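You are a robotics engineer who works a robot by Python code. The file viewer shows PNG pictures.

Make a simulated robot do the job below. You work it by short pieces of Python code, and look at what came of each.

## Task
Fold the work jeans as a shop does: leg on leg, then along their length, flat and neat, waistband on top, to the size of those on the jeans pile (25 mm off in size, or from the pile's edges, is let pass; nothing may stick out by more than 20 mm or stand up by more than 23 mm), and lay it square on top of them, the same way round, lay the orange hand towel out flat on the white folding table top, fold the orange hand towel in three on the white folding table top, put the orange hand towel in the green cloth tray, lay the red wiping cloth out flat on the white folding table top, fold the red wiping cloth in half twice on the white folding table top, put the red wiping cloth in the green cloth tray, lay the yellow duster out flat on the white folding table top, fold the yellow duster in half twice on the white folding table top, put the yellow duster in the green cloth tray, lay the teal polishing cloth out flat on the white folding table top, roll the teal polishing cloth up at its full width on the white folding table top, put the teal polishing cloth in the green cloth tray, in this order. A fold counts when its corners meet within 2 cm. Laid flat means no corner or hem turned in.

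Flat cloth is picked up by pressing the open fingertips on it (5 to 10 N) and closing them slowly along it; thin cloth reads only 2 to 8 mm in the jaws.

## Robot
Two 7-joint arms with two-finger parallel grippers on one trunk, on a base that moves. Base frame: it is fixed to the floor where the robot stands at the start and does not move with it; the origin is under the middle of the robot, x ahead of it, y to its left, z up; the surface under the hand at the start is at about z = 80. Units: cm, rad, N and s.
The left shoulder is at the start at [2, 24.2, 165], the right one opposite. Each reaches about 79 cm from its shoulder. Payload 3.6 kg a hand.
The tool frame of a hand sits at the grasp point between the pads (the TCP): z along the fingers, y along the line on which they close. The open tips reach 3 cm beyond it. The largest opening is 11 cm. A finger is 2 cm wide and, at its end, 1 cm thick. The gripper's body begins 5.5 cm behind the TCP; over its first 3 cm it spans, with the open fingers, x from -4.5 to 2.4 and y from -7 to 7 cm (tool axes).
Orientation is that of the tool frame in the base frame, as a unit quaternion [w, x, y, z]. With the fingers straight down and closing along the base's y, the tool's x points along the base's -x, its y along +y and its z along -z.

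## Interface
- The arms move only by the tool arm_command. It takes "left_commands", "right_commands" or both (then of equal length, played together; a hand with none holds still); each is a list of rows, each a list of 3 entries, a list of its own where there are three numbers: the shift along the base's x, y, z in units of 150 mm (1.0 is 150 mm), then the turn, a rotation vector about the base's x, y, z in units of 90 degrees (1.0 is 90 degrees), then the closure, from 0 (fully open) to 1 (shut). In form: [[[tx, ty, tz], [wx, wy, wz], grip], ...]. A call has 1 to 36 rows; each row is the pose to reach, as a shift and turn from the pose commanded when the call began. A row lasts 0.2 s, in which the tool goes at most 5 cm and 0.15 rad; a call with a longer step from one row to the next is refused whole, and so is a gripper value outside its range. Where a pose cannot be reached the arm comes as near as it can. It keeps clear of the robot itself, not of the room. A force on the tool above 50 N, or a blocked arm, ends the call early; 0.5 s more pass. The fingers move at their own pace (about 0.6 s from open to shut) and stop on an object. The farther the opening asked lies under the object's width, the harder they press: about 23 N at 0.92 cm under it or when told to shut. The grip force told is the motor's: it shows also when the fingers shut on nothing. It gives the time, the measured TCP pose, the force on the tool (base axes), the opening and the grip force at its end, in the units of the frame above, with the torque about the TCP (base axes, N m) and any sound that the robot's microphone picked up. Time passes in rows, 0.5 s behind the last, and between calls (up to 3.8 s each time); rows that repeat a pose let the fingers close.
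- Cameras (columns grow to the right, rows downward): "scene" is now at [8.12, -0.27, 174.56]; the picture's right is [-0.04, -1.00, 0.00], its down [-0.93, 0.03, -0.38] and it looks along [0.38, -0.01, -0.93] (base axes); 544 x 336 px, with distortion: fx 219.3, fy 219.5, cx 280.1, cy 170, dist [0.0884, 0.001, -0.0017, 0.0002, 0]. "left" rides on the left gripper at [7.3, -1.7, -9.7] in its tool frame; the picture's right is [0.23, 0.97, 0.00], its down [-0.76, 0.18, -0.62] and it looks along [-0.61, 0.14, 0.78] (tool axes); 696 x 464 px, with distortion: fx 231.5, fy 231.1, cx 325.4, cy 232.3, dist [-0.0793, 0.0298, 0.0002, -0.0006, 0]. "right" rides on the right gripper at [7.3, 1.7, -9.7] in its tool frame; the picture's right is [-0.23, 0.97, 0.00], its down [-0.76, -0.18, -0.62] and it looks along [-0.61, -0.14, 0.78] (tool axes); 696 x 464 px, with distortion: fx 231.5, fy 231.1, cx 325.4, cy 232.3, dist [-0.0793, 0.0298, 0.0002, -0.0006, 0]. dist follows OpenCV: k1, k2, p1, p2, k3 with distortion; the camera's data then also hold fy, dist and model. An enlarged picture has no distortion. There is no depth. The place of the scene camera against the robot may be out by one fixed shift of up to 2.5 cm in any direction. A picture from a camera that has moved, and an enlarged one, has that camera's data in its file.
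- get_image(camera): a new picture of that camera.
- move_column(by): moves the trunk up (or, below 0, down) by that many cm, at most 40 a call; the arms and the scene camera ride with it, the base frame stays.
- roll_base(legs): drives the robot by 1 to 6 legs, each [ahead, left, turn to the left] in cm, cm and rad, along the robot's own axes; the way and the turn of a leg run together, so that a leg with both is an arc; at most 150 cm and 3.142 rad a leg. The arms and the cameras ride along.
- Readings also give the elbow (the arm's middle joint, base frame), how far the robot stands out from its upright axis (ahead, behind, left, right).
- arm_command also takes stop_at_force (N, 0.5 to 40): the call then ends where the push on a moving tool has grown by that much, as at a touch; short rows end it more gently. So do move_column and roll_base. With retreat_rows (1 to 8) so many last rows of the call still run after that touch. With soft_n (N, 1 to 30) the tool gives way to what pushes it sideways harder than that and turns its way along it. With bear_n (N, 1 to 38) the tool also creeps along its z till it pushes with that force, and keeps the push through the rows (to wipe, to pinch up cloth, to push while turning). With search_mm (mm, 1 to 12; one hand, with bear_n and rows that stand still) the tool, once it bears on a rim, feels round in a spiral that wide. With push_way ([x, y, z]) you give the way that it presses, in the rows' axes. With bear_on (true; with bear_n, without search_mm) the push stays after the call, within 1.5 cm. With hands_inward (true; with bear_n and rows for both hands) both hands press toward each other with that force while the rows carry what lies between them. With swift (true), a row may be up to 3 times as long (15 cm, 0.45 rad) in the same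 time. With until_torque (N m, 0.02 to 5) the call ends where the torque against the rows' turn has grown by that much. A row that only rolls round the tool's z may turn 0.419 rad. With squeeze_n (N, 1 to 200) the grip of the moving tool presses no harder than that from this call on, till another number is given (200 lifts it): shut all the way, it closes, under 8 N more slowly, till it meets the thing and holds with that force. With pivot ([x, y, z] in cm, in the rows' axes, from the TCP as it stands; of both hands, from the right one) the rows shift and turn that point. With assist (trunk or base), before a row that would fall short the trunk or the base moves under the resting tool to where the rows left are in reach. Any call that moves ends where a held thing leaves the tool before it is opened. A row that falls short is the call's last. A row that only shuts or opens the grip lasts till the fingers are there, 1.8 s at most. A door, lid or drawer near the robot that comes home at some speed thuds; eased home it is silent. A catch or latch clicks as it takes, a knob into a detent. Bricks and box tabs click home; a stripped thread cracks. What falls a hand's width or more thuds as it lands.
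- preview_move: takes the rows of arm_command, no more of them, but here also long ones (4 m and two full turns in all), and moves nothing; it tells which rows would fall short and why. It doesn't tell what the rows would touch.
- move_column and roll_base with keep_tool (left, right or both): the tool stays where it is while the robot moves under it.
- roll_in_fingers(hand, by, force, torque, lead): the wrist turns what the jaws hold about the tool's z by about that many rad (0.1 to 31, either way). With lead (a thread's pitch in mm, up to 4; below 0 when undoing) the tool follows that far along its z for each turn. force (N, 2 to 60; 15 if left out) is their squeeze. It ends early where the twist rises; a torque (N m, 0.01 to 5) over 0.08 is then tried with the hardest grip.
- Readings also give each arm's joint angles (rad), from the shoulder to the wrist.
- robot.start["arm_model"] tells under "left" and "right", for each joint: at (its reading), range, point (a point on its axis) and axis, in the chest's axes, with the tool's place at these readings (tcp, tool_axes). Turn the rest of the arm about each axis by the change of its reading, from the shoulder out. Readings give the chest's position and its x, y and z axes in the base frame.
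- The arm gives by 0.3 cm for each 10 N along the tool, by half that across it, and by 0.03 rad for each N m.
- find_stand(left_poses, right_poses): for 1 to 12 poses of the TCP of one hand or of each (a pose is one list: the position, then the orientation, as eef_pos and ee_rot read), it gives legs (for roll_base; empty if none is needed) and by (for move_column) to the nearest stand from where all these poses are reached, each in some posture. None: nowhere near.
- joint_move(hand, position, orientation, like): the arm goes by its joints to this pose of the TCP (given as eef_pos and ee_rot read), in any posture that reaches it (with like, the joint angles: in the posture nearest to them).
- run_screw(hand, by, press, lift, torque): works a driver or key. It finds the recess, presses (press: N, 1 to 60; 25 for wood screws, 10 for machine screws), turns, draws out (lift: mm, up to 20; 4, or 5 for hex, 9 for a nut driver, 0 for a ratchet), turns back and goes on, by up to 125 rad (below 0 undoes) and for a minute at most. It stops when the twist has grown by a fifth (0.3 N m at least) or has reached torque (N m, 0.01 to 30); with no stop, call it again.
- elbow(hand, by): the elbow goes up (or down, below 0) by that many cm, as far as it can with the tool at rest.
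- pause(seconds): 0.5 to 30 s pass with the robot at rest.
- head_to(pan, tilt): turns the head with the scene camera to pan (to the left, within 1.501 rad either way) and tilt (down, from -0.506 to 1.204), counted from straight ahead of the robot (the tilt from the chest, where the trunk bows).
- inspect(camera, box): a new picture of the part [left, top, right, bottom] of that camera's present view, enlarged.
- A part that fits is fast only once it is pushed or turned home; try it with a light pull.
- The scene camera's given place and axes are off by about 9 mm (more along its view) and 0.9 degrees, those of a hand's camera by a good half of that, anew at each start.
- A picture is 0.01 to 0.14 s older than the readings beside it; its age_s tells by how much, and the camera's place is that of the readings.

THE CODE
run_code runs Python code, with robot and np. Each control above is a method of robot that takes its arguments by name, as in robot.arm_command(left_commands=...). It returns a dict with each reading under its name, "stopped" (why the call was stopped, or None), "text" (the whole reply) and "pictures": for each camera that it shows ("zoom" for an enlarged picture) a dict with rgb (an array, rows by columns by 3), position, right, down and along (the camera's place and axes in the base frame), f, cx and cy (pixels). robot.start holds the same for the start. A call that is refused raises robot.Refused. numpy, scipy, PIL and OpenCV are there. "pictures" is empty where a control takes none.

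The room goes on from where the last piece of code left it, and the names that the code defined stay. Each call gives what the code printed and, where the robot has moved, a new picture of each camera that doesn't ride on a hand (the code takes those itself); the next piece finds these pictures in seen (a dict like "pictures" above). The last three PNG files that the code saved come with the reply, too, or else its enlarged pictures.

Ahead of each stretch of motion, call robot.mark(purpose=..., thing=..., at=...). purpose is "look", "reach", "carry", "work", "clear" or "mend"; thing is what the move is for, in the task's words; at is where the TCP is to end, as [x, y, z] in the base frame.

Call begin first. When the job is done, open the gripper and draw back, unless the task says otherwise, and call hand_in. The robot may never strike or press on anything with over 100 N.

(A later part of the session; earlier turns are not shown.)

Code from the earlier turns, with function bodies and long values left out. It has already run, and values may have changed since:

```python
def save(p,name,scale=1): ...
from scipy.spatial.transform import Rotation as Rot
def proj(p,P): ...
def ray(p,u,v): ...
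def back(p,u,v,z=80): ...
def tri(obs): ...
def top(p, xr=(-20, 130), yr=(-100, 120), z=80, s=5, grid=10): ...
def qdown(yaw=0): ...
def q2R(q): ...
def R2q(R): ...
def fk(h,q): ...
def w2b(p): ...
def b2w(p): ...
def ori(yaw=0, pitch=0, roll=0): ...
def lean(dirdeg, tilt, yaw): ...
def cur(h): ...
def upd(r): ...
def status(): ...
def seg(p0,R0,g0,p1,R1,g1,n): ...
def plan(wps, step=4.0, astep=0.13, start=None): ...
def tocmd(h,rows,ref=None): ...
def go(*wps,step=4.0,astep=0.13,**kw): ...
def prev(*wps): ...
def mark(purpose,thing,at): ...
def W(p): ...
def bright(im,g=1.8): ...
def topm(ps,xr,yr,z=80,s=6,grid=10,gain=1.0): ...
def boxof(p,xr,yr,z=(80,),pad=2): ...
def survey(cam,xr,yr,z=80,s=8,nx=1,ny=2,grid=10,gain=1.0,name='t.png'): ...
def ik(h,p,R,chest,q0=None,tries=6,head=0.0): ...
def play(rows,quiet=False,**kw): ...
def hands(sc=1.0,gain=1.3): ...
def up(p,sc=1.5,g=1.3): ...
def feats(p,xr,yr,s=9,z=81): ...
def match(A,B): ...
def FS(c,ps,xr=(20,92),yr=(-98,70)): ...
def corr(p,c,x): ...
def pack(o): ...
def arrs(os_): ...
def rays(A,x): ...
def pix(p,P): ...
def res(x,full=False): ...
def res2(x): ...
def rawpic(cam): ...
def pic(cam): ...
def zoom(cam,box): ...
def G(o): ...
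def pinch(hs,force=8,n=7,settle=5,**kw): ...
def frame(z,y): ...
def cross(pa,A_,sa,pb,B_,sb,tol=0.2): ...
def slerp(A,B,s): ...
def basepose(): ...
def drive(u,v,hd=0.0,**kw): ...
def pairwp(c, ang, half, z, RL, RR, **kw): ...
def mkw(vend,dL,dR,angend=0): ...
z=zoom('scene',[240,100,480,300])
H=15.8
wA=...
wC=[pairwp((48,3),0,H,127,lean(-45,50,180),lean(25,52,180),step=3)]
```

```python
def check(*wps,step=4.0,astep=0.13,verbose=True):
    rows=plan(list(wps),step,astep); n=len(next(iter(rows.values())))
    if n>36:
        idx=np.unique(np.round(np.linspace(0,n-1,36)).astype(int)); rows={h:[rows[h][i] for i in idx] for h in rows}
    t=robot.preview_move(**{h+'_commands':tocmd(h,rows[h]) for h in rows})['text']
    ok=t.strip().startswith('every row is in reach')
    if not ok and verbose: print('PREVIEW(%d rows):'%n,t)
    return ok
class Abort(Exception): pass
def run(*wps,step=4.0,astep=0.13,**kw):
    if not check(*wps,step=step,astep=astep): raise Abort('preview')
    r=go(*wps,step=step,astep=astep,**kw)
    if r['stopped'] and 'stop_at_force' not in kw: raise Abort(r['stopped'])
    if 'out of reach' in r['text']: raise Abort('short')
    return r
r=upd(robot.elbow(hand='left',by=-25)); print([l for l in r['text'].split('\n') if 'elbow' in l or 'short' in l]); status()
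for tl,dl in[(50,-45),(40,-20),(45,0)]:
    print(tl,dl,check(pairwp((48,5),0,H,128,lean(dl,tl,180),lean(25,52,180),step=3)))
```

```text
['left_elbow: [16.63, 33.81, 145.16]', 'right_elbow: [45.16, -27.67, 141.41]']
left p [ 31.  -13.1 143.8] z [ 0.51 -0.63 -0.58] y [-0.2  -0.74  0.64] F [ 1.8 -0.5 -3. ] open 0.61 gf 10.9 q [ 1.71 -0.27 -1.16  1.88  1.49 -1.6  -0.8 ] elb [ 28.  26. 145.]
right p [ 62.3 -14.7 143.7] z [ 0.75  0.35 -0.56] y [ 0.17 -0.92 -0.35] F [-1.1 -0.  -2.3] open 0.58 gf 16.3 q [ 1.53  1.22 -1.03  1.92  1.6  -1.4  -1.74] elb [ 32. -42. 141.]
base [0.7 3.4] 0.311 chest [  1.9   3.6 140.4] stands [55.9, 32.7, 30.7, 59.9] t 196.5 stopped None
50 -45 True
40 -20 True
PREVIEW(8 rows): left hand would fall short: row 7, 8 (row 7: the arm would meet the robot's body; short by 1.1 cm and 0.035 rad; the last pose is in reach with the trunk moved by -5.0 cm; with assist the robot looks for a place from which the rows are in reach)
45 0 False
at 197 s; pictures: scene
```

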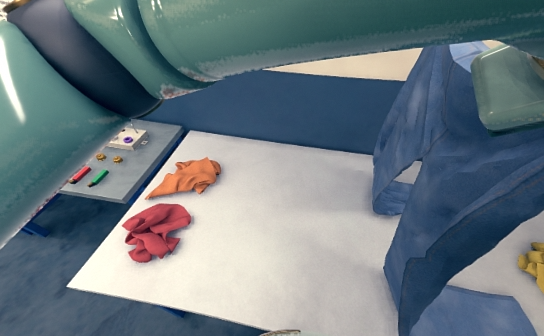

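```python
run(pairwp((48,11),0,H,121,lean(-55,42,180),lean(30,52,180),step=3))
drive(0,26,38,keep_tool='both')
```

```text
> stops so far: 1
left p [ 31.5  12.1 122.5] z [ 0.39 -0.55 -0.74] y [-0.12 -0.83  0.55] F [ 0.7 -0.5 -1.4] open 0.61 gf 10.4 q [ 1.15  0.6  -1.3   2.36  1.4  -1.37 -1.36] elb [ 16.  49. 130.]
right p [ 62.4  10.2 122. ] z [ 0.69  0.4  -0.61] y [ 0.17 -0.9  -0.39] F [-1.   0.1 -2.4] open 0.58 gf 16.7 q [ 1.22  0.58 -1.28  1.68  0.9  -1.28 -1.29] elb [ 41. -25. 132.]
base [0.7 3.4] 0.311 chest [  1.9   3.8 140.8] stands [63.5, 32.7, 46.1, 46.0] t 200.0 stopped None
  > cut short: leg 1
left p [ 31.6  11.9 122.5] z [ 0.39 -0.54 -0.74] y [-0.12 -0.83  0.54] F [ 1.5 -0.5 -1. ] open 0.61 gf 10.9 q [ 1.18 -0.31 -1.5   1.82  1.28 -1.42 -1.27] elb [ 18.  50. 129.]
right p [ 62.5   9.9 122.2] z [ 0.68  0.39 -0.62] y [ 0.17 -0.9  -0.39] F [-1.4 -0.1 -1.9] open 0.58 gf 17.0 q [ 0.95  1.71 -1.23  2.18  0.82 -0.73 -1.31] elb [ 35. -21. 143.]
base [ 1.1 23.3] 0.616 chest [  1.8  23.7 140.9] stands [45.8, 32.0, 30.8, 62.0] t 204.9 stopped None
at 205 s; pictures: scene
```

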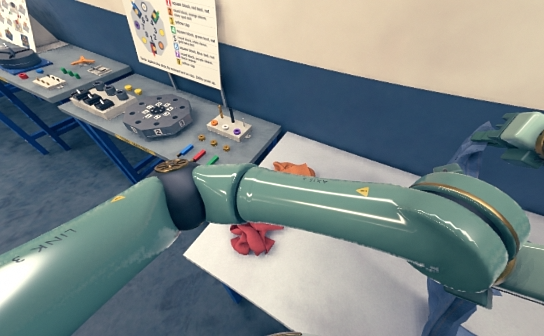

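```python
run(pairwp((48,29),0,H,105,lean(-55,30,180),lean(25,42,180),step=3),quiet=True)
r=upd(robot.move_column(by=-17,keep_tool='both')); status()
wF=[pairwp((48,41),0,H,90,lean(-55,12,180),lean(10,30,180),step=2.5)]
run(*wF)
r=upd(robot.head_to(pan=-0.6,tilt=0.85))
hands()
```

```text
> stops so far: 1
left p [ 31.8  29.9 106.6] z [ 0.29 -0.41 -0.86] y [-0.07 -0.91  0.41] F [ 0.8 -0.6 -1.5] open 0.61 gf 10.5 q [ 1.48  0.11 -1.44  2.08  1.7  -1.5  -1.37] elb [ 16.  65. 118.]
right p [ 62.5  28.4 106.5] z [ 0.61  0.28 -0.74] y [ 0.1  -0.95 -0.28] F [-0.9 -0.1 -0.5] open 0.58 gf 16.3 q [ 1.24  1.09 -1.16  2.1   1.23 -1.64 -1.05] elb [ 48.  -6. 118.]
base [ 1.1 23.3] 0.616 chest [  4.2  25.6 124. ] stands [56.2, 32.0, 31.3, 57.9] t 212.0 stopped None
  > stops so far: 1
left p [32.1 41.4 92. ] z [ 0.12 -0.17 -0.98] y [-0.01 -0.99  0.17] F [ 0.3 -1.7 -1.2] open 0.62 gf 11.1 q [ 1.34  0.26 -1.66  1.87  1.65 -1.55 -1.68] elb [ 13.  68. 114.]
right p [62.8 40.7 91.7] z [ 0.49  0.09 -0.87] y [ 0.02 -1.   -0.09] F [-1.4 -0.2 -0.9] open 0.58 gf 16.8 q [ 1.19  0.53 -1.31  1.43  1.15 -1.66 -1.1 ] elb [ 48.  10. 111.]
base [ 1.1 23.3] 0.616 chest [  4.2  25.6 124. ] stands [63.2, 32.0, 34.8, 44.8] t 215.0 stopped None
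at 216 s; pictures: scene, hands.png
```

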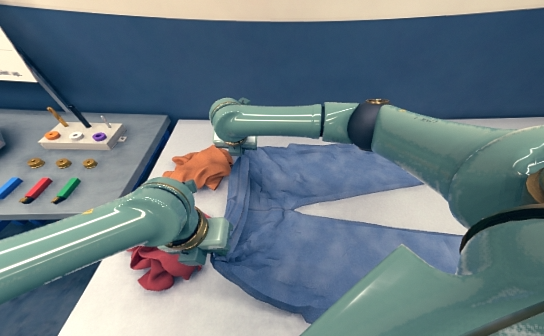

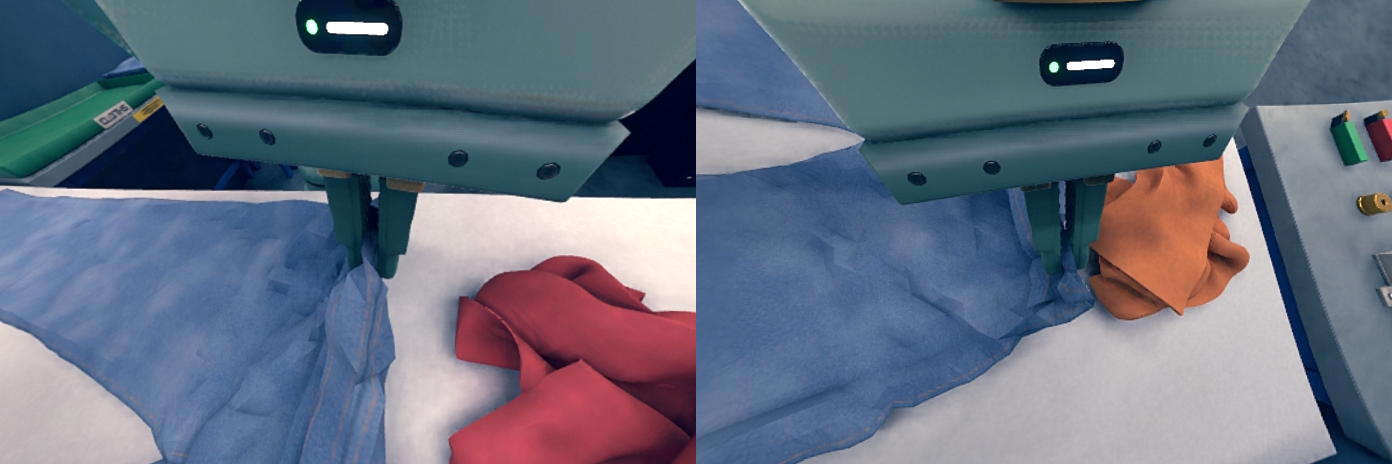

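```python
S=survey('scene',(15,92),(-65,60),s=9,ny=3)
z=zoom('scene',[190,130,330,300]); up(z,2,1.2).save('z1.png')
```

```text
at 216 s; pictures: t.png, z1.png
```

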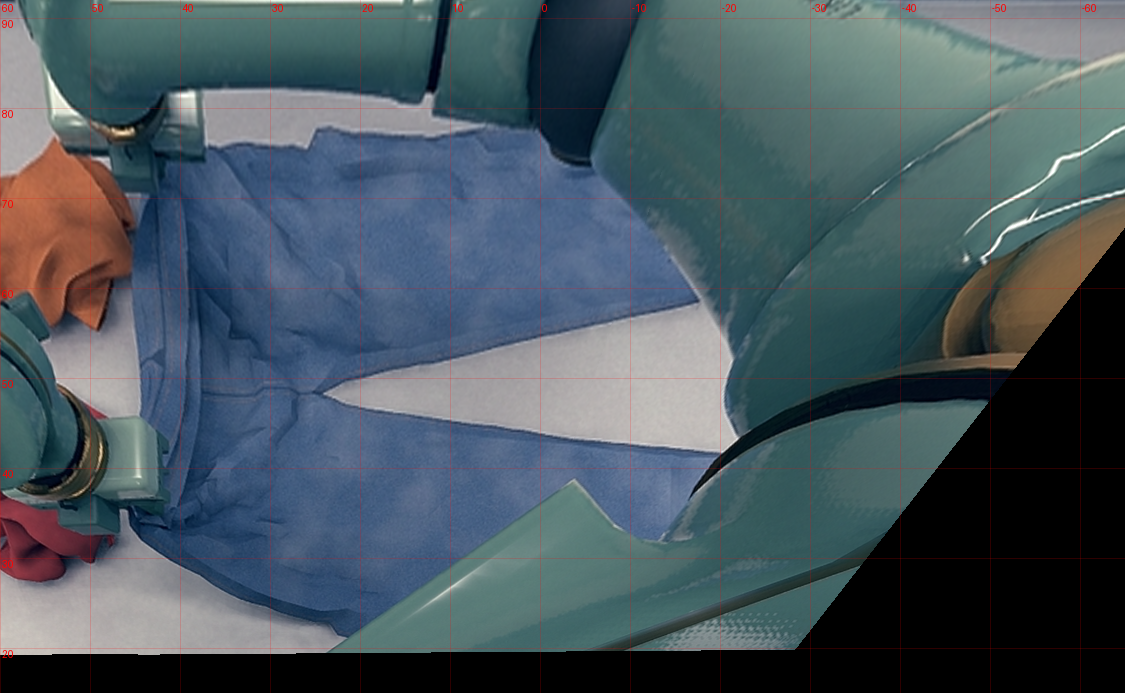

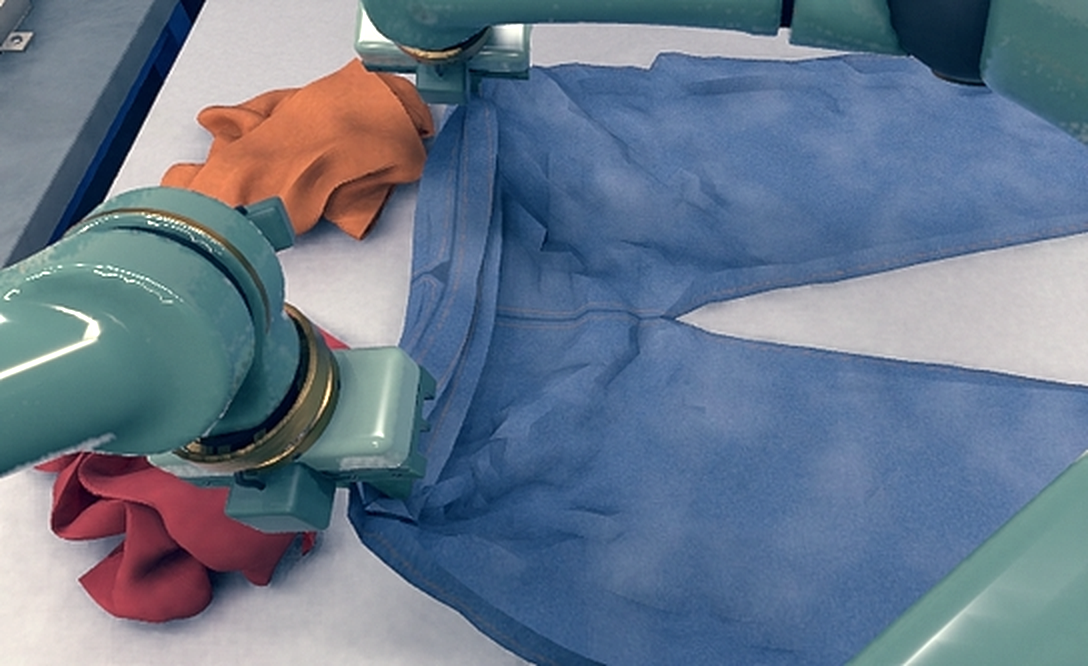

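```python
run(pairwp((48,43),0,H+0.2,82.6,lean(-55,10,180),lean(10,28,180),step=1.8),quiet=True)
mark('clear','work jeans',[34,46,97])
pl_,Rl_=cur('left'); pr_,Rr_=cur('right')
run(dict(left=(pl_+[0,1,0],None,G(4.5)),right=(pr_+[0,1,0],None,G(4.5)),n=3),dict(left=(pl_+[0,3,5],None,G(5)),right=(pr_+[-1,3,5],None,G(5)),step=2.5),dict(left=([34,44,98],ori(165),G(6)),right=([56,42,98],lean(20,20,165),G(6))))
hands()
S=survey('scene',(15,92),(-15,65),s=11,ny=2)
```

```text
> stops so far: 1
  > stops so far: 1
left p [34.2 44.1 98.2] z [ 0. -0. -1.] y [-0.26 -0.97  0.  ] F [ 0.4 -0.1 -0.7] open 6.03 gf 0.0 q [ 1.57  0.17 -1.67  1.76  2.   -1.78 -1.87] elb [ 16.  66. 120.]
right p [56.  42.  97.9] z [ 0.31  0.11 -0.94] y [-0.23 -0.95 -0.19] F [-0.4 -0.1 -0.7] open 6.05 gf 0.2 q [ 1.25  0.53 -1.22  1.63  1.52 -1.96 -0.64] elb [ 49.  11. 113.]
base [ 1.1 23.3] 0.616 chest [  4.2  25.6 123.9] stands [60.2, 32.0, 31.8, 44.9] t 221.0 stopped None
at 221 s; pictures: scene, hands.png, t.png
```

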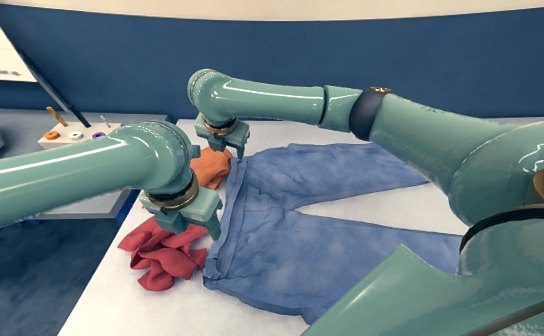

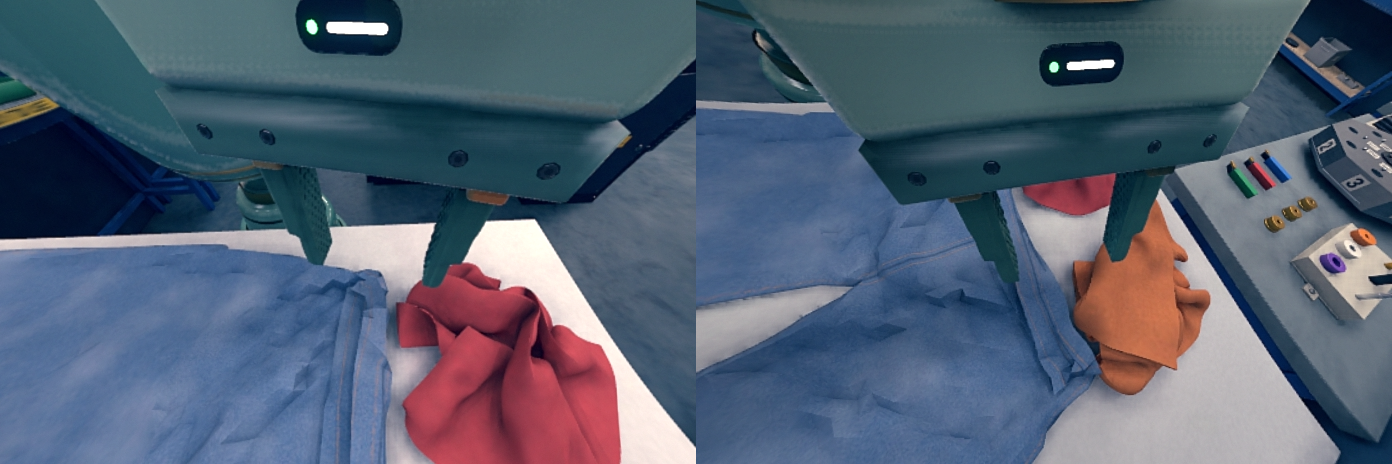

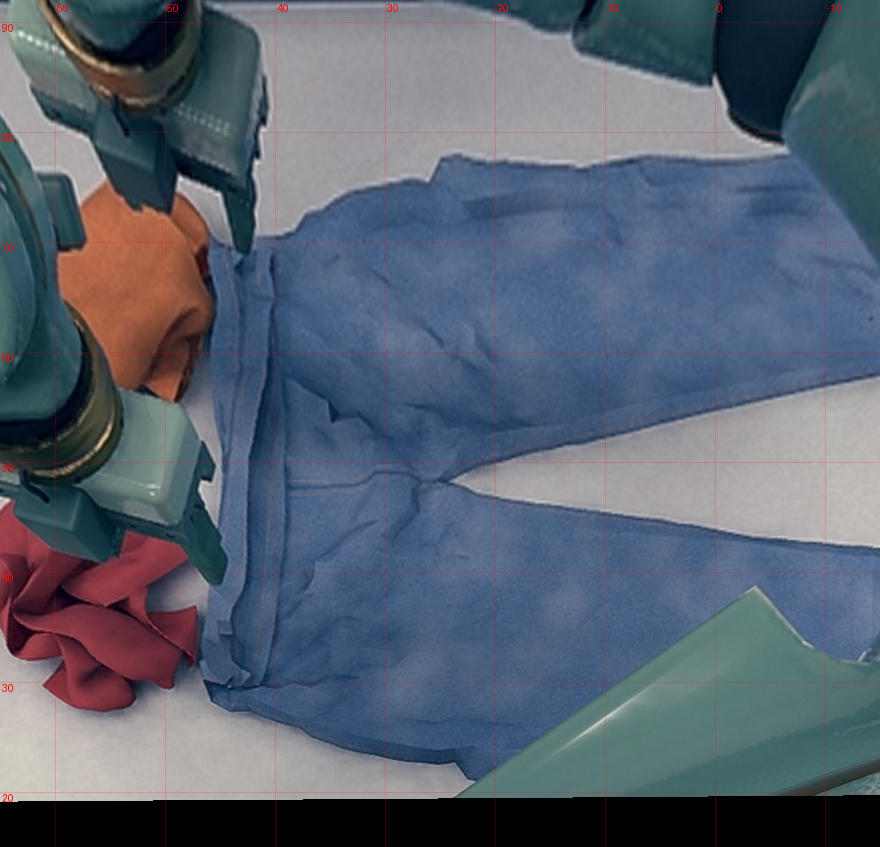

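```python
def rel(p,R=None):
    u,v,a=basepose(); Rb=Rot.from_euler('z',a); P=Rb.apply(np.asarray(p,float))+[u,v,0]
    return (P,Rb*R) if R is not None else P
mark('reach','work jeans',[32,-48,100])
run(dict(left=rel([32,35,101],ori(200))+(G(6),),right=rel([45,-22,103],ori(80))+(G(6),)),dict(left=rel([30,42,102],ori(270))+(G(6),),right=rel([30,-42,103],ori(30))+(G(6),)),step=4.6,astep=0.145,quiet=True)
drive(0,-6,0)
r=upd(robot.head_to(pan=0,tilt=0.85))
S=survey('scene',(15,92),(-68,60),s=9,ny=4)
```

```text
> stops so far: 1
left p [ 29.6  36.4 102. ] z [ 0.    0.01 -1.  ] y [1. 0. 0.] F [-0.3 -0.4 -0.7] open 6.03 gf 0.0 q [ 1.66  1.71 -1.65  2.3   2.08 -1.82 -0.41] elb [  4.  50. 123.]
right p [ 30.7 -47.4 103.1] z [ 0. -0. -1.] y [-0.51  0.86 -0.  ] F [ 0.2 -0.3  0.9] open 6.05 gf 0.0 q [ 1.34  1.71 -1.31  2.29  2.11 -1.79  0.62] elb [  5. -61. 125.]
base [ 0.2 -6.2] 0.014 chest [  3.9  -5.9 123.6] stands [35.9, 30.7, 61.9, 62.1] t 227.9 stopped None
at 229 s; pictures: scene, t.png
```

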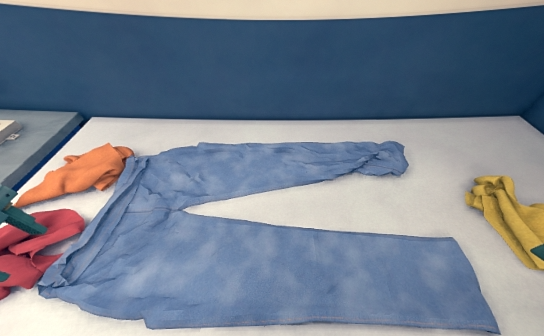

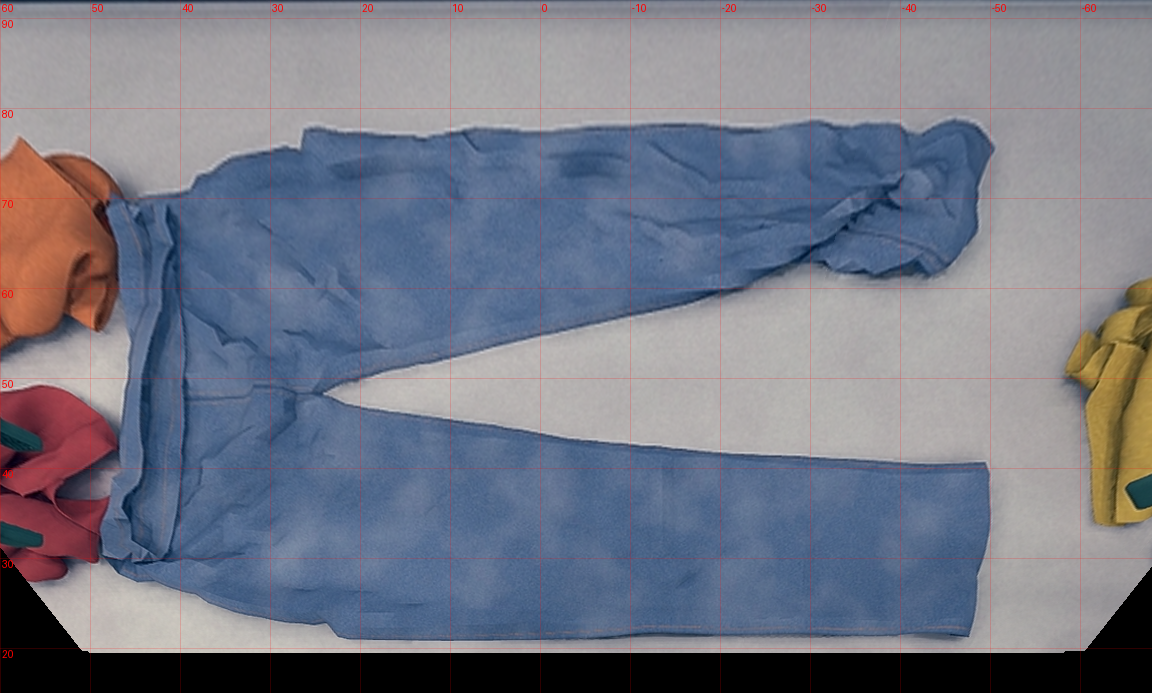

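```python
p=pic('scene')
z=zoom('scene',boxof(p,(56,82),(-54,-22))); up(z,2,1.15).save('z1.png')
z=zoom('scene',boxof(p,(20,43),(-54,-35))); up(z,2,1.15).save('z2.png')
z=zoom('scene',boxof(p,(21,78),(20,50))); up(z,2,1.15).save('z3.png')
```

```text
at 229 s; pictures: z1.png, z2.png, z3.png
```

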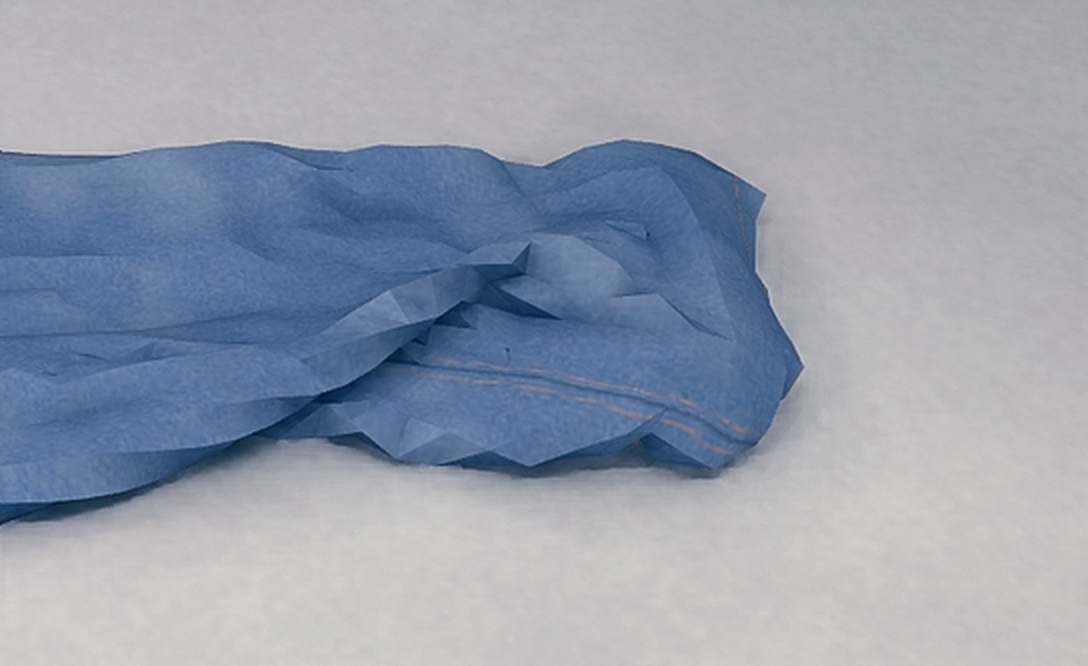

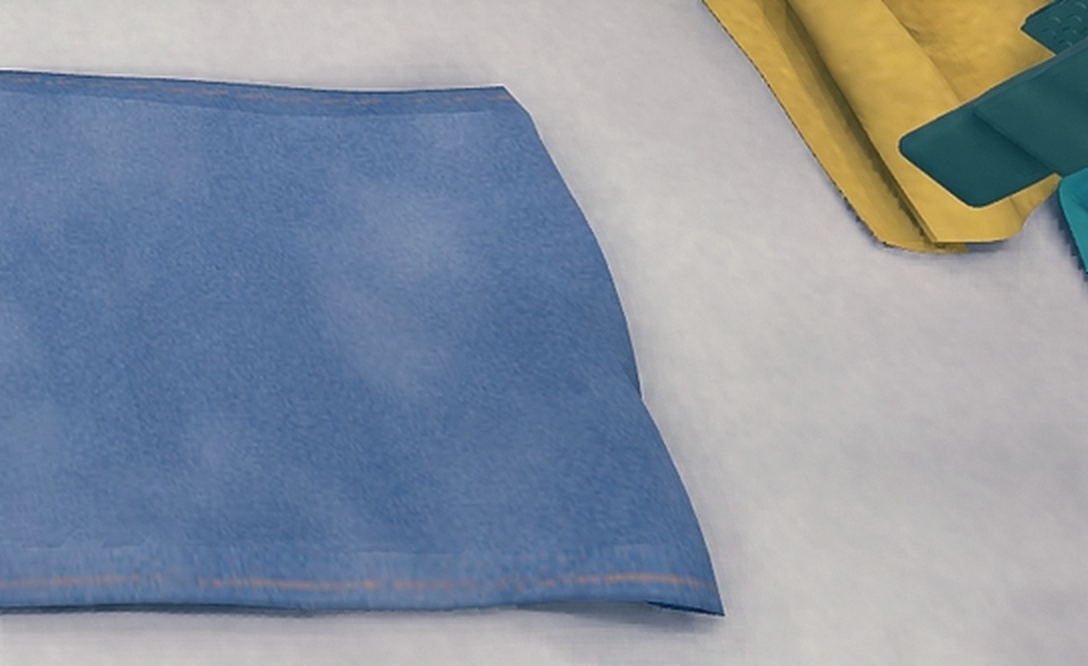

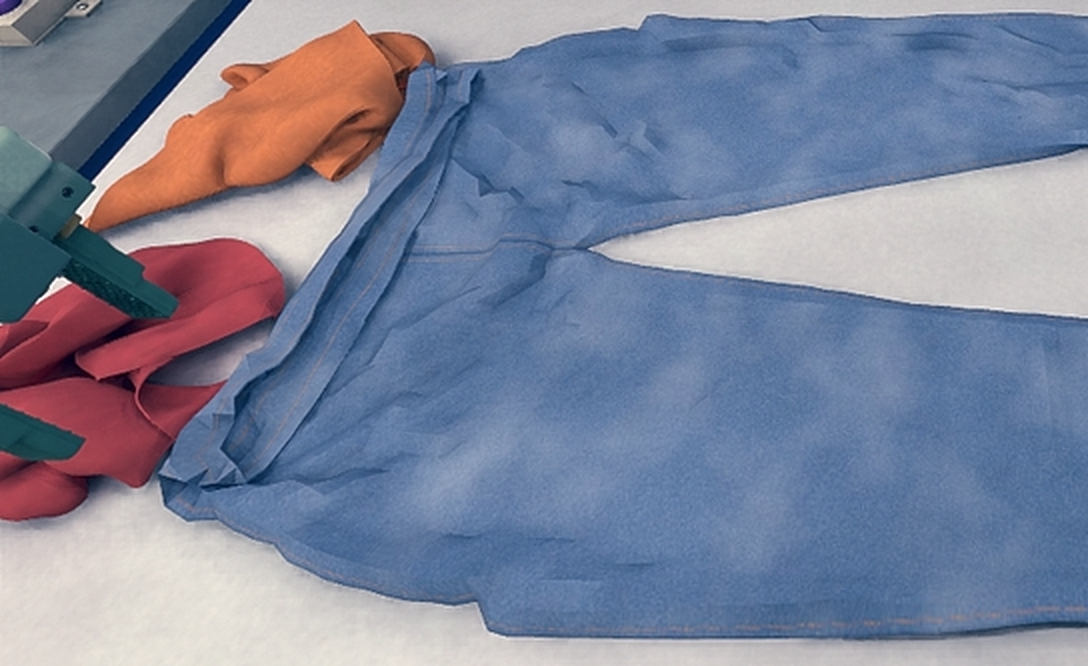

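```python
mark('reach','work jeans',[70,-47,84])
drive(0,-17,30)
run(dict(right=([62,-52,98],lean(-10,12,50),G(6))),quiet=False)
b=pic('right'); zr=zoom('right',boxof(b,(58,80),(-52,-28),(80,84),pad=8)); up(zr,1.5,1.5).save('z1.png')
SR=survey('right',(50,85),(-58,-20),s=20,ny=1,grid=5,gain=1.4)
```

```text
left p [  5.1  34.6 102.1] z [-0.  0. -1.] y [0.87 0.49 0.  ] F [0.3 0.6 0.5] open 6.03 gf 0.1 q [ 1.66  1.71 -1.65  2.3   2.08 -1.81 -0.41] elb [-24.  34. 123.]
right p [ 46.8 -38.3 103. ] z [ 0. -0. -1.] y [-0.86  0.51 -0.  ] F [ 0.3 -0.4  0.2] open 6.05 gf 0.1 q [ 1.34  1.71 -1.31  2.29  2.11 -1.79  0.62] elb [ 31. -63. 125.]
base [ -0.6 -16.6] 0.514 chest [  3.1 -14.7 123.6] stands [35.9, 29.1, 62.0, 62.0] t 231.2 stopped None
  > stops so far: 1
left p [  5.1  34.6 102. ] z [-0.  0. -1.] y [ 0.87  0.49 -0.  ] F [0.3 0.5 0.4] open 6.03 gf 0.1 q [ 1.66  1.71 -1.65  2.3   2.08 -1.82 -0.41] elb [-23.  34. 123.]
right p [ 62.  -51.9  98. ] z [ 0.21 -0.03 -0.98] y [-0.75  0.64 -0.18] F [0.4 0.2 0.5] open 6.05 gf 0.0 q [ 1.26  1.67 -1.4   1.65  1.84 -1.36  0.05] elb [ 32. -62. 124.]
base [ -0.6 -16.6] 0.512 chest [  3.2 -14.7 123.6] stands [40.6, 29.1, 62.0, 66.7] t 233.4 stopped None
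at 233 s; pictures: scene, z1.png, t.png
```

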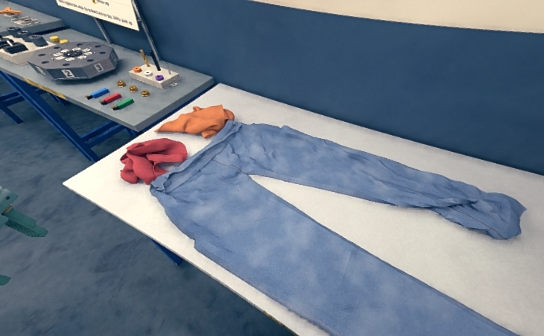

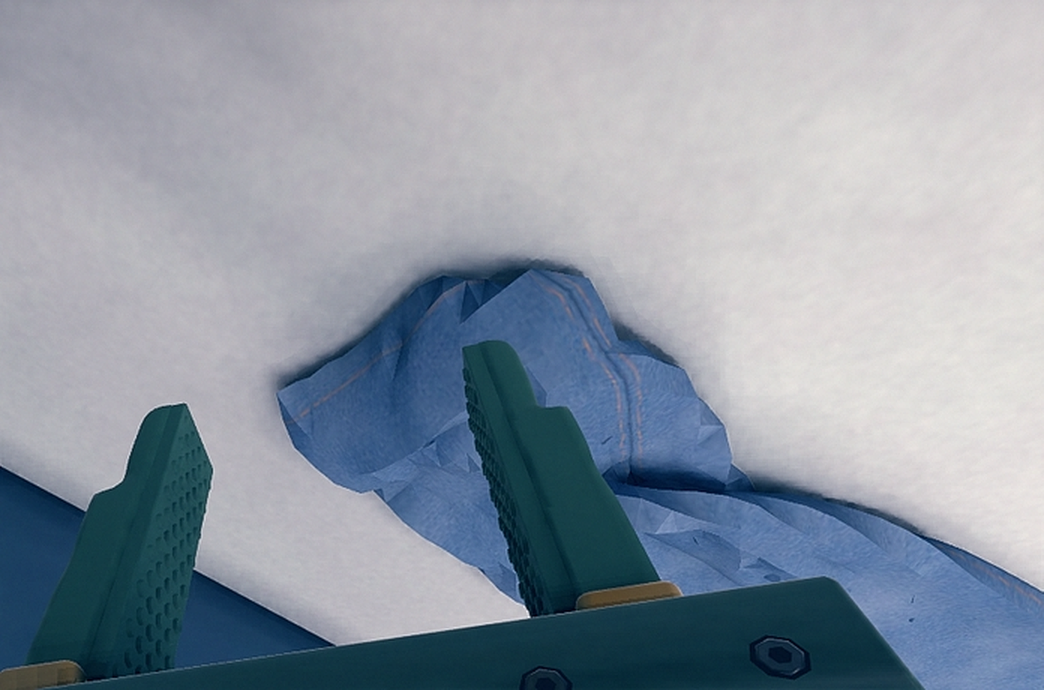

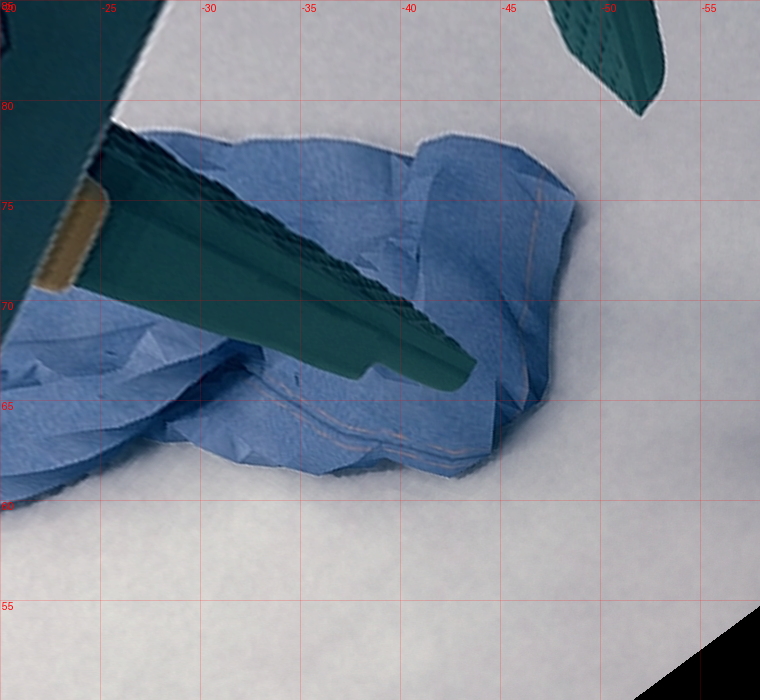

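```python
def tipz(R): # TCP height at which the lowest fingertip corner meets z=0 (for opening o)
    return None
def tcp_for(tip,R): return np.asarray(tip,float)-R.apply([0,0,3])
mark('reach','work jeans',[63.6,-40.5,83.5])
RLh=lean(10,32,10); Rr_=ori(85)
tl=tcp_for([52.5,14,81.8],RLh)
run(dict(left=([30,26,98],lean(10,20,-30),1),right=([63.6,-42,92],Rr_,G(5))),dict(left=(tl+[-1,0,5],RLh,1),right=([63.6,-40.5,87],Rr_,G(5))),dict(left=(tl,RLh,1),right=([63.6,-40.5,84.4],Rr_,G(5)),step=1.8),quiet=True)
go(dict(left=(),right=(),n=5),dict(left=(),right=(None,None,1),n=7),dict(left=(),right=(),n=2),bear_n=8,bear_on=True)
hands()
```

```text
> stops so far: 1
  > stops so far: 1
left p [51.8 14.  83.2] z [ 0.52  0.09 -0.85] y [-0.17  0.98  0.  ] F [-2.1  0.1  9.8] open 0.0 gf 18.3 q [ 1.2   0.14 -1.6   1.06  1.01 -1.    1.14] elb [ 16.  22. 109.]
right p [ 63.7 -40.5  83.3] z [ 0. -0. -1.] y [-1.    0.09 -0.  ] F [ 0.4 -0.1  6.8] open 0.91 gf 23.3 q [ 1.11  1.18 -1.48  1.26  1.85 -1.28 -0.51] elb [ 41. -53. 116.]
base [ -0.6 -16.6] 0.512 chest [  3.  -14.7 123.6] stands [62.8, 29.1, 32.2, 59.6] t 241.9 stopped None
at 242 s; pictures: scene, hands.png
```

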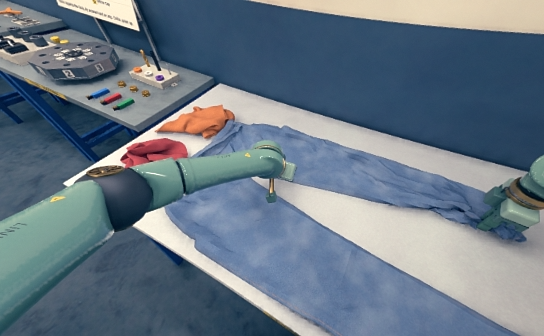

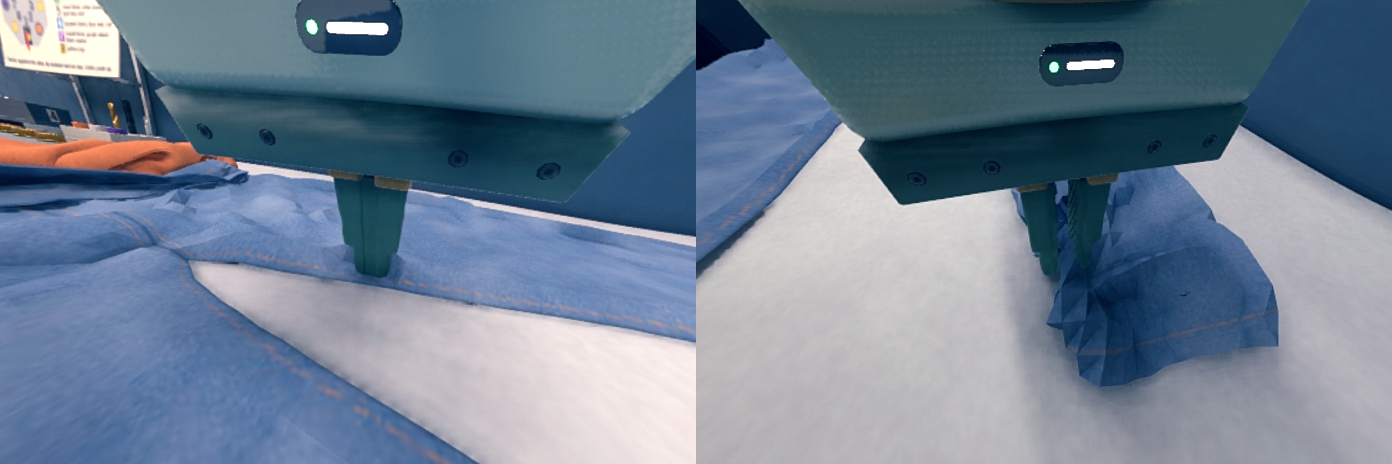

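```python
mark('work','work jeans',[62,-49,88])
go(dict(right=([63,-42,88],None,1),step=2),quiet=True)
go(dict(right=([61.5,-53,88],None,1),step=0.5),stop_at_force=4)
hands()
p=pic('scene'); z=zoom('scene',[330,140,544,280]); up(z,2,1.15).save('z1.png')
```

```text
> stops so far: 1
  > stops so far: 1 | stopped in row 9 (right hand): the force on the tool changed by as much as was asked; the commanded pose now lies on the row's line, as far along as the tool got
STOPPED stopped in row 9 (right hand): the force on the tool changed by as much as was asked; the commanded pose now lies on the row's line, as far along as the tool got
left p [51.9 13.8 83.3] z [ 0.53  0.09 -0.85] y [-0.17  0.98 -0.  ] F [-1.1 -2.   8.5] open 0.0 gf 18.4 q [ 1.2   0.13 -1.6   1.06  1.01 -0.99  1.14] elb [ 16.  22. 109.]
right p [ 62.6 -45.2  87.7] z [-0.  0. -1.] y [-1.    0.09  0.  ] F [-0.6  4.  -0.7] open 0.63 gf 19.2 q [ 1.13  1.35 -1.44  1.39  1.91 -1.35 -0.55] elb [ 39. -56. 119.]
base [ -0.6 -16.6] 0.512 chest [  3.1 -14.7 123.6] stands [62.8, 29.1, 32.1, 63.3] t 245.3 stopped stopped in row 9 (right hand): the force on the tool changed by as much as was asked; the commanded pose now lies on the row's line, as far along as the tool got
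at 245 s; pictures: scene, hands.png, z1.png
```

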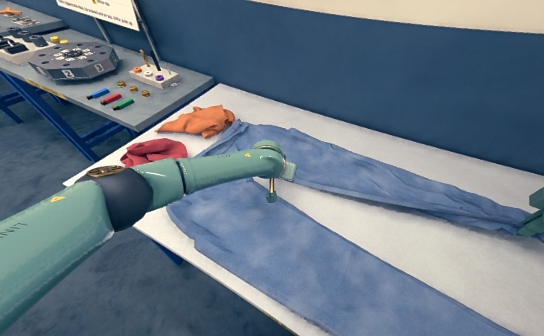

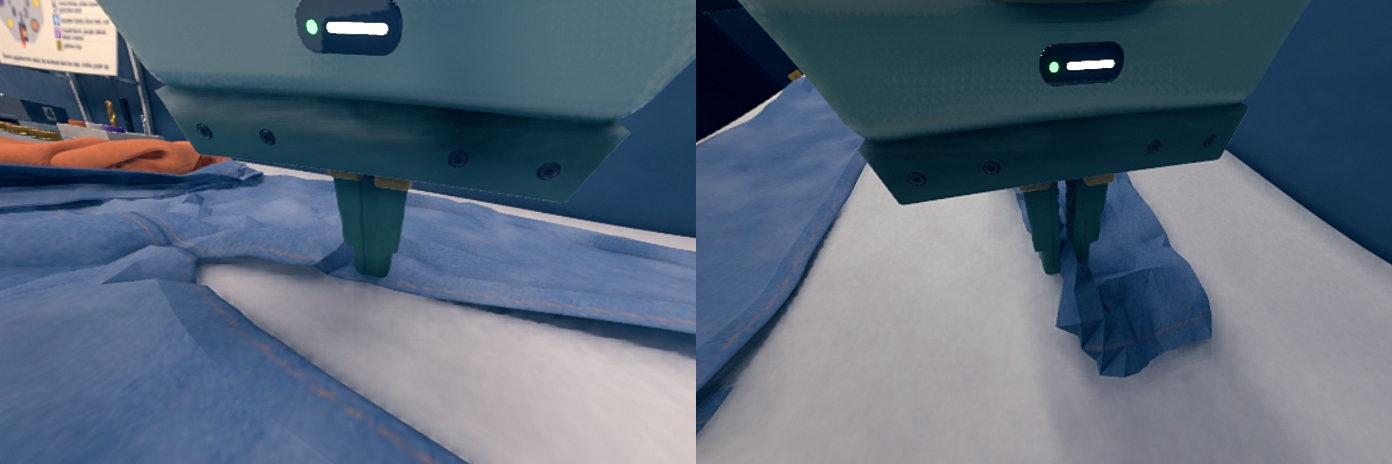

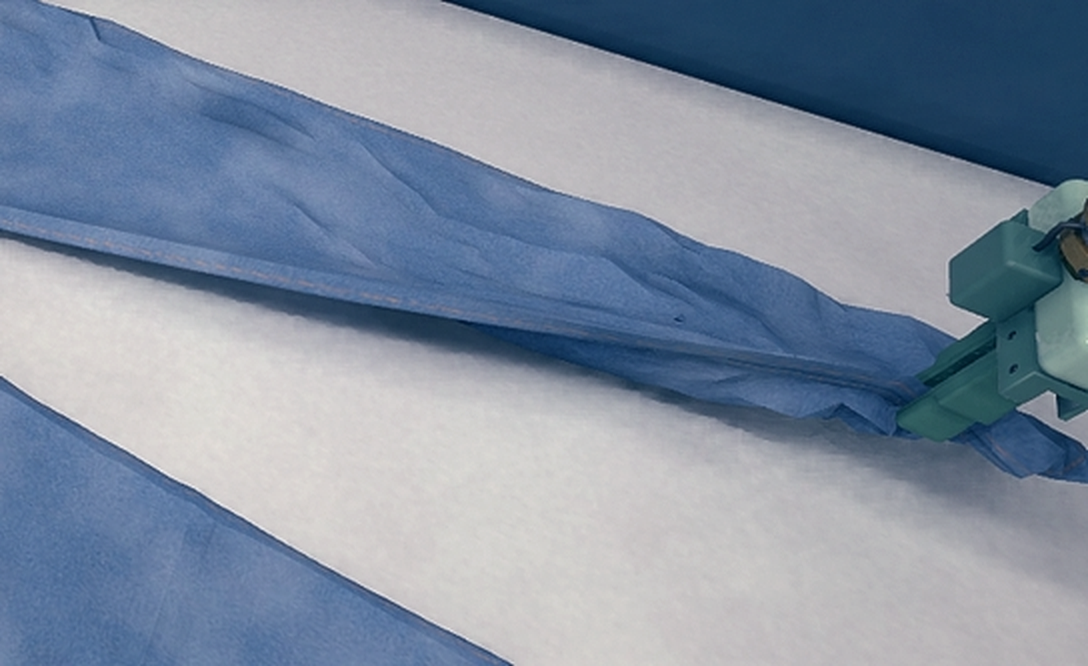

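```python
go(dict(right=([53,-44.6,85],ori(88),1),step=1.5),dict(right=([52,-44.8,83.8],None,1),step=1.5),quiet=True)
mark('clear','work jeans',[45,-52,98])
pl_,Rl_=cur('left')
run(dict(left=(pl_+[0,0,1],None,1),right=(None,None,G(4)),n=3),dict(left=(pl_+[-3,0,6],None,1),right=([51.5,-45,90],None,G(5))),dict(left=([26,30,101],lean(10,10,-30),G(6)),right=([46,-57,99],ori(70),G(6))))
S=survey('scene',(15,92),(-68,60),s=9,ny=4)
b=pic('right'); zr=zoom('right',boxof(b,(50,78),(-55,-30),(80,84),pad=8)); up(zr,1.5,1.5).save('z1.png')
```

```text
> stops so far: 1
  > stops so far: 1
left p [ 25.7  29.8 100.4] z [ 0.17  0.04 -0.98] y [0.48 0.87 0.12] F [-0.  -0.4  0.4] open 5.98 gf 0.1 q [ 1.57  1.08 -1.59  2.02  1.85 -1.61  0.41] elb [ -5.  39. 122.]
right p [ 46.  -57.2  98.9] z [-0.   -0.01 -1.  ] y [-0.94  0.33  0.  ] F [-0.1 -0.2 -0.4] open 5.99 gf 0.1 q [ 1.08  2.1  -1.45  2.01  2.03 -1.28 -0.45] elb [ 21. -65. 131.]
base [ -0.6 -16.6] 0.512 chest [  3.  -14.7 123.8] stands [50.5, 29.1, 56.8, 63.7] t 251.5 stopped None
at 251 s; pictures: scene, t.png, z1.png
```

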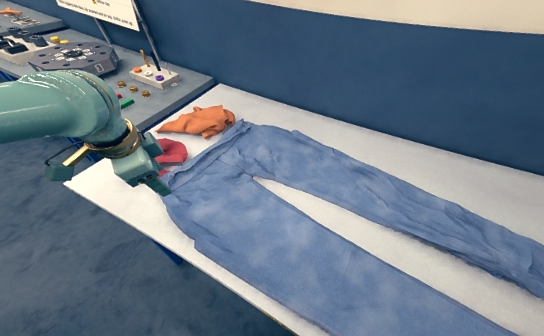

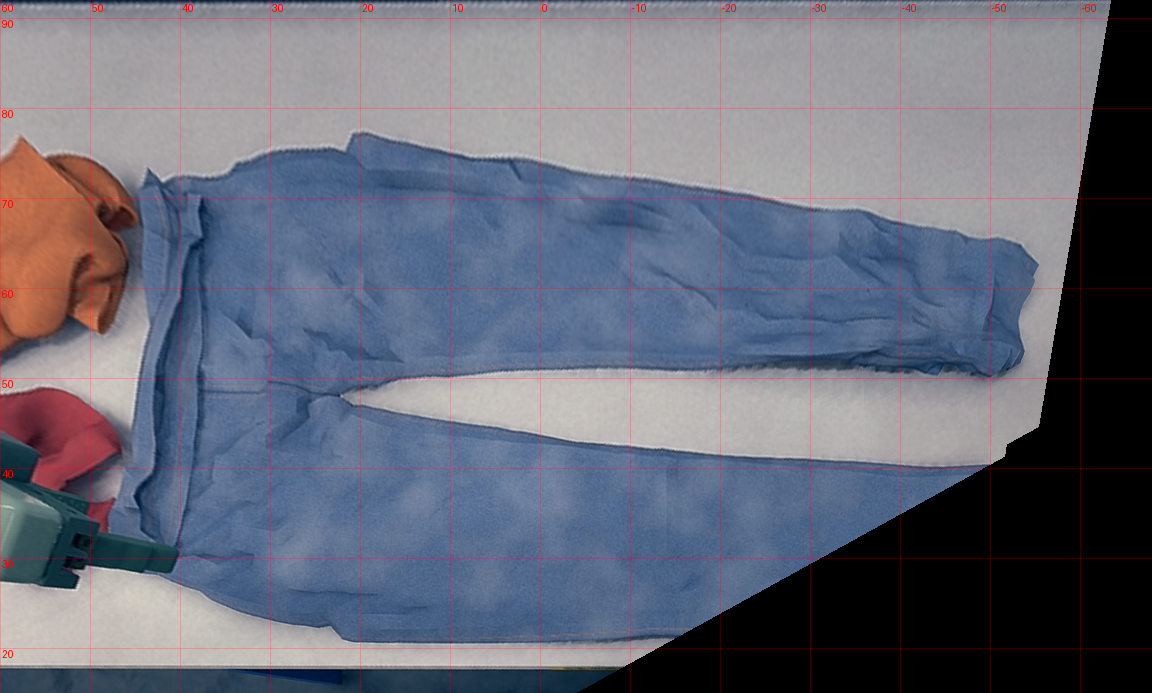

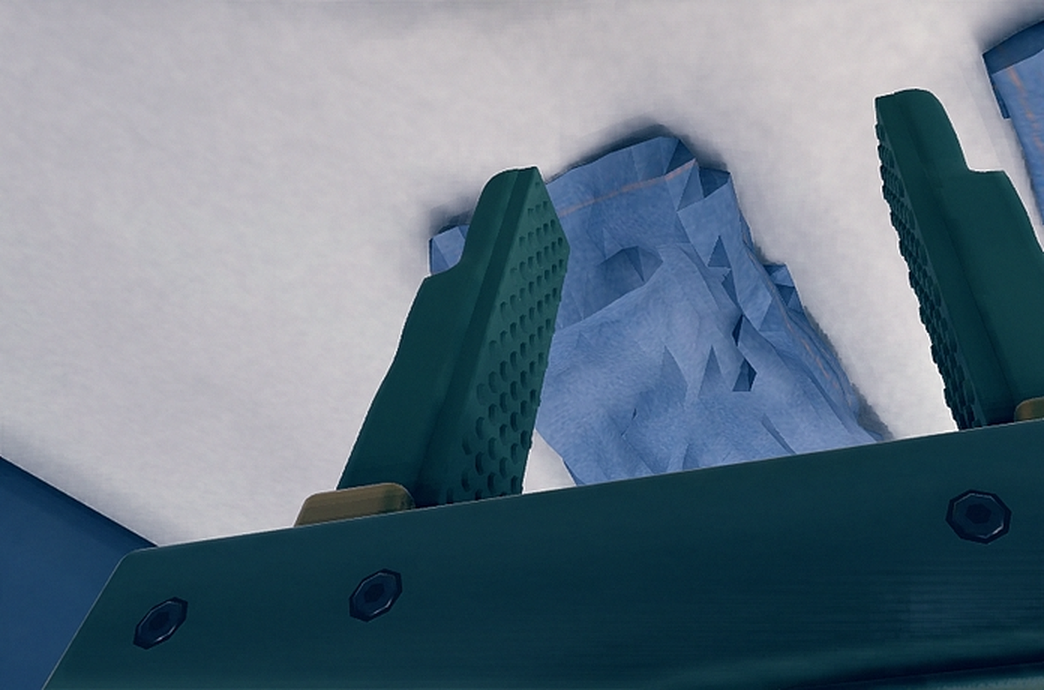

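```python
mark('reach','work jeans',[38,50,84])
drive(0,10,0)
run(dict(left=([36,36,99],ori(75-180+90*0),G(9)) if False else ([36,40,99],ori(-75),G(9))),quiet=False)
S=survey('scene',(22,80),(20,72),s=16,ny=2,grid=5)
a=pic('left'); up(a).save('z1.png')
p=pic('scene'); z=zoom('scene',boxof(p,(27,73),(33,52))); up(z,2,1.15).save('z2.png')
```

```text
left p [ 45.8  37.7 100.5] z [ 0.17 -0.05 -0.98] y [0.85 0.51 0.12] F [ 0.  -0.4  0. ] open 5.98 gf 0.0 q [ 1.57  1.08 -1.59  2.02  1.85 -1.61  0.41] elb [ 24.  60. 121.]
right p [ 20.4 -48.   98.8] z [-0.01 -0.   -1.  ] y [-0.65  0.76  0.  ] F [-0.2 -0.8 -0.3] open 5.99 gf 0.0 q [ 1.08  2.1  -1.46  2.01  2.03 -1.27 -0.46] elb [ -5. -43. 131.]
base [ 0.8 10.1] -0.002 chest [  4.2  10.  123.8] stands [50.4, 29.0, 56.7, 63.9] t 253.5 stopped None
  > stops so far: 1
left p [35.9 39.9 99.1] z [ 0. -0. -1.] y [0.97 0.26 0.  ] F [ 0.3 -0.   0.1] open 8.99 gf 0.1 q [ 1.54  1.25 -1.63  2.26  1.96 -1.75  0.26] elb [ 19.  63. 122.]
right p [ 20.3 -47.9  98.9] z [-0. -0. -1.] y [-0.66  0.76  0.  ] F [ 0.5 -0.7  0.1] open 5.99 gf 0.1 q [ 1.08  2.1  -1.46  2.01  2.03 -1.28 -0.46] elb [ -5. -43. 131.]
base [ 0.8 10.1] -0.002 chest [  4.2  10.  123.6] stands [41.7, 29.0, 59.4, 63.8] t 254.6 stopped None
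at 255 s; pictures: scene, t.png, z1.png, z2.png
```

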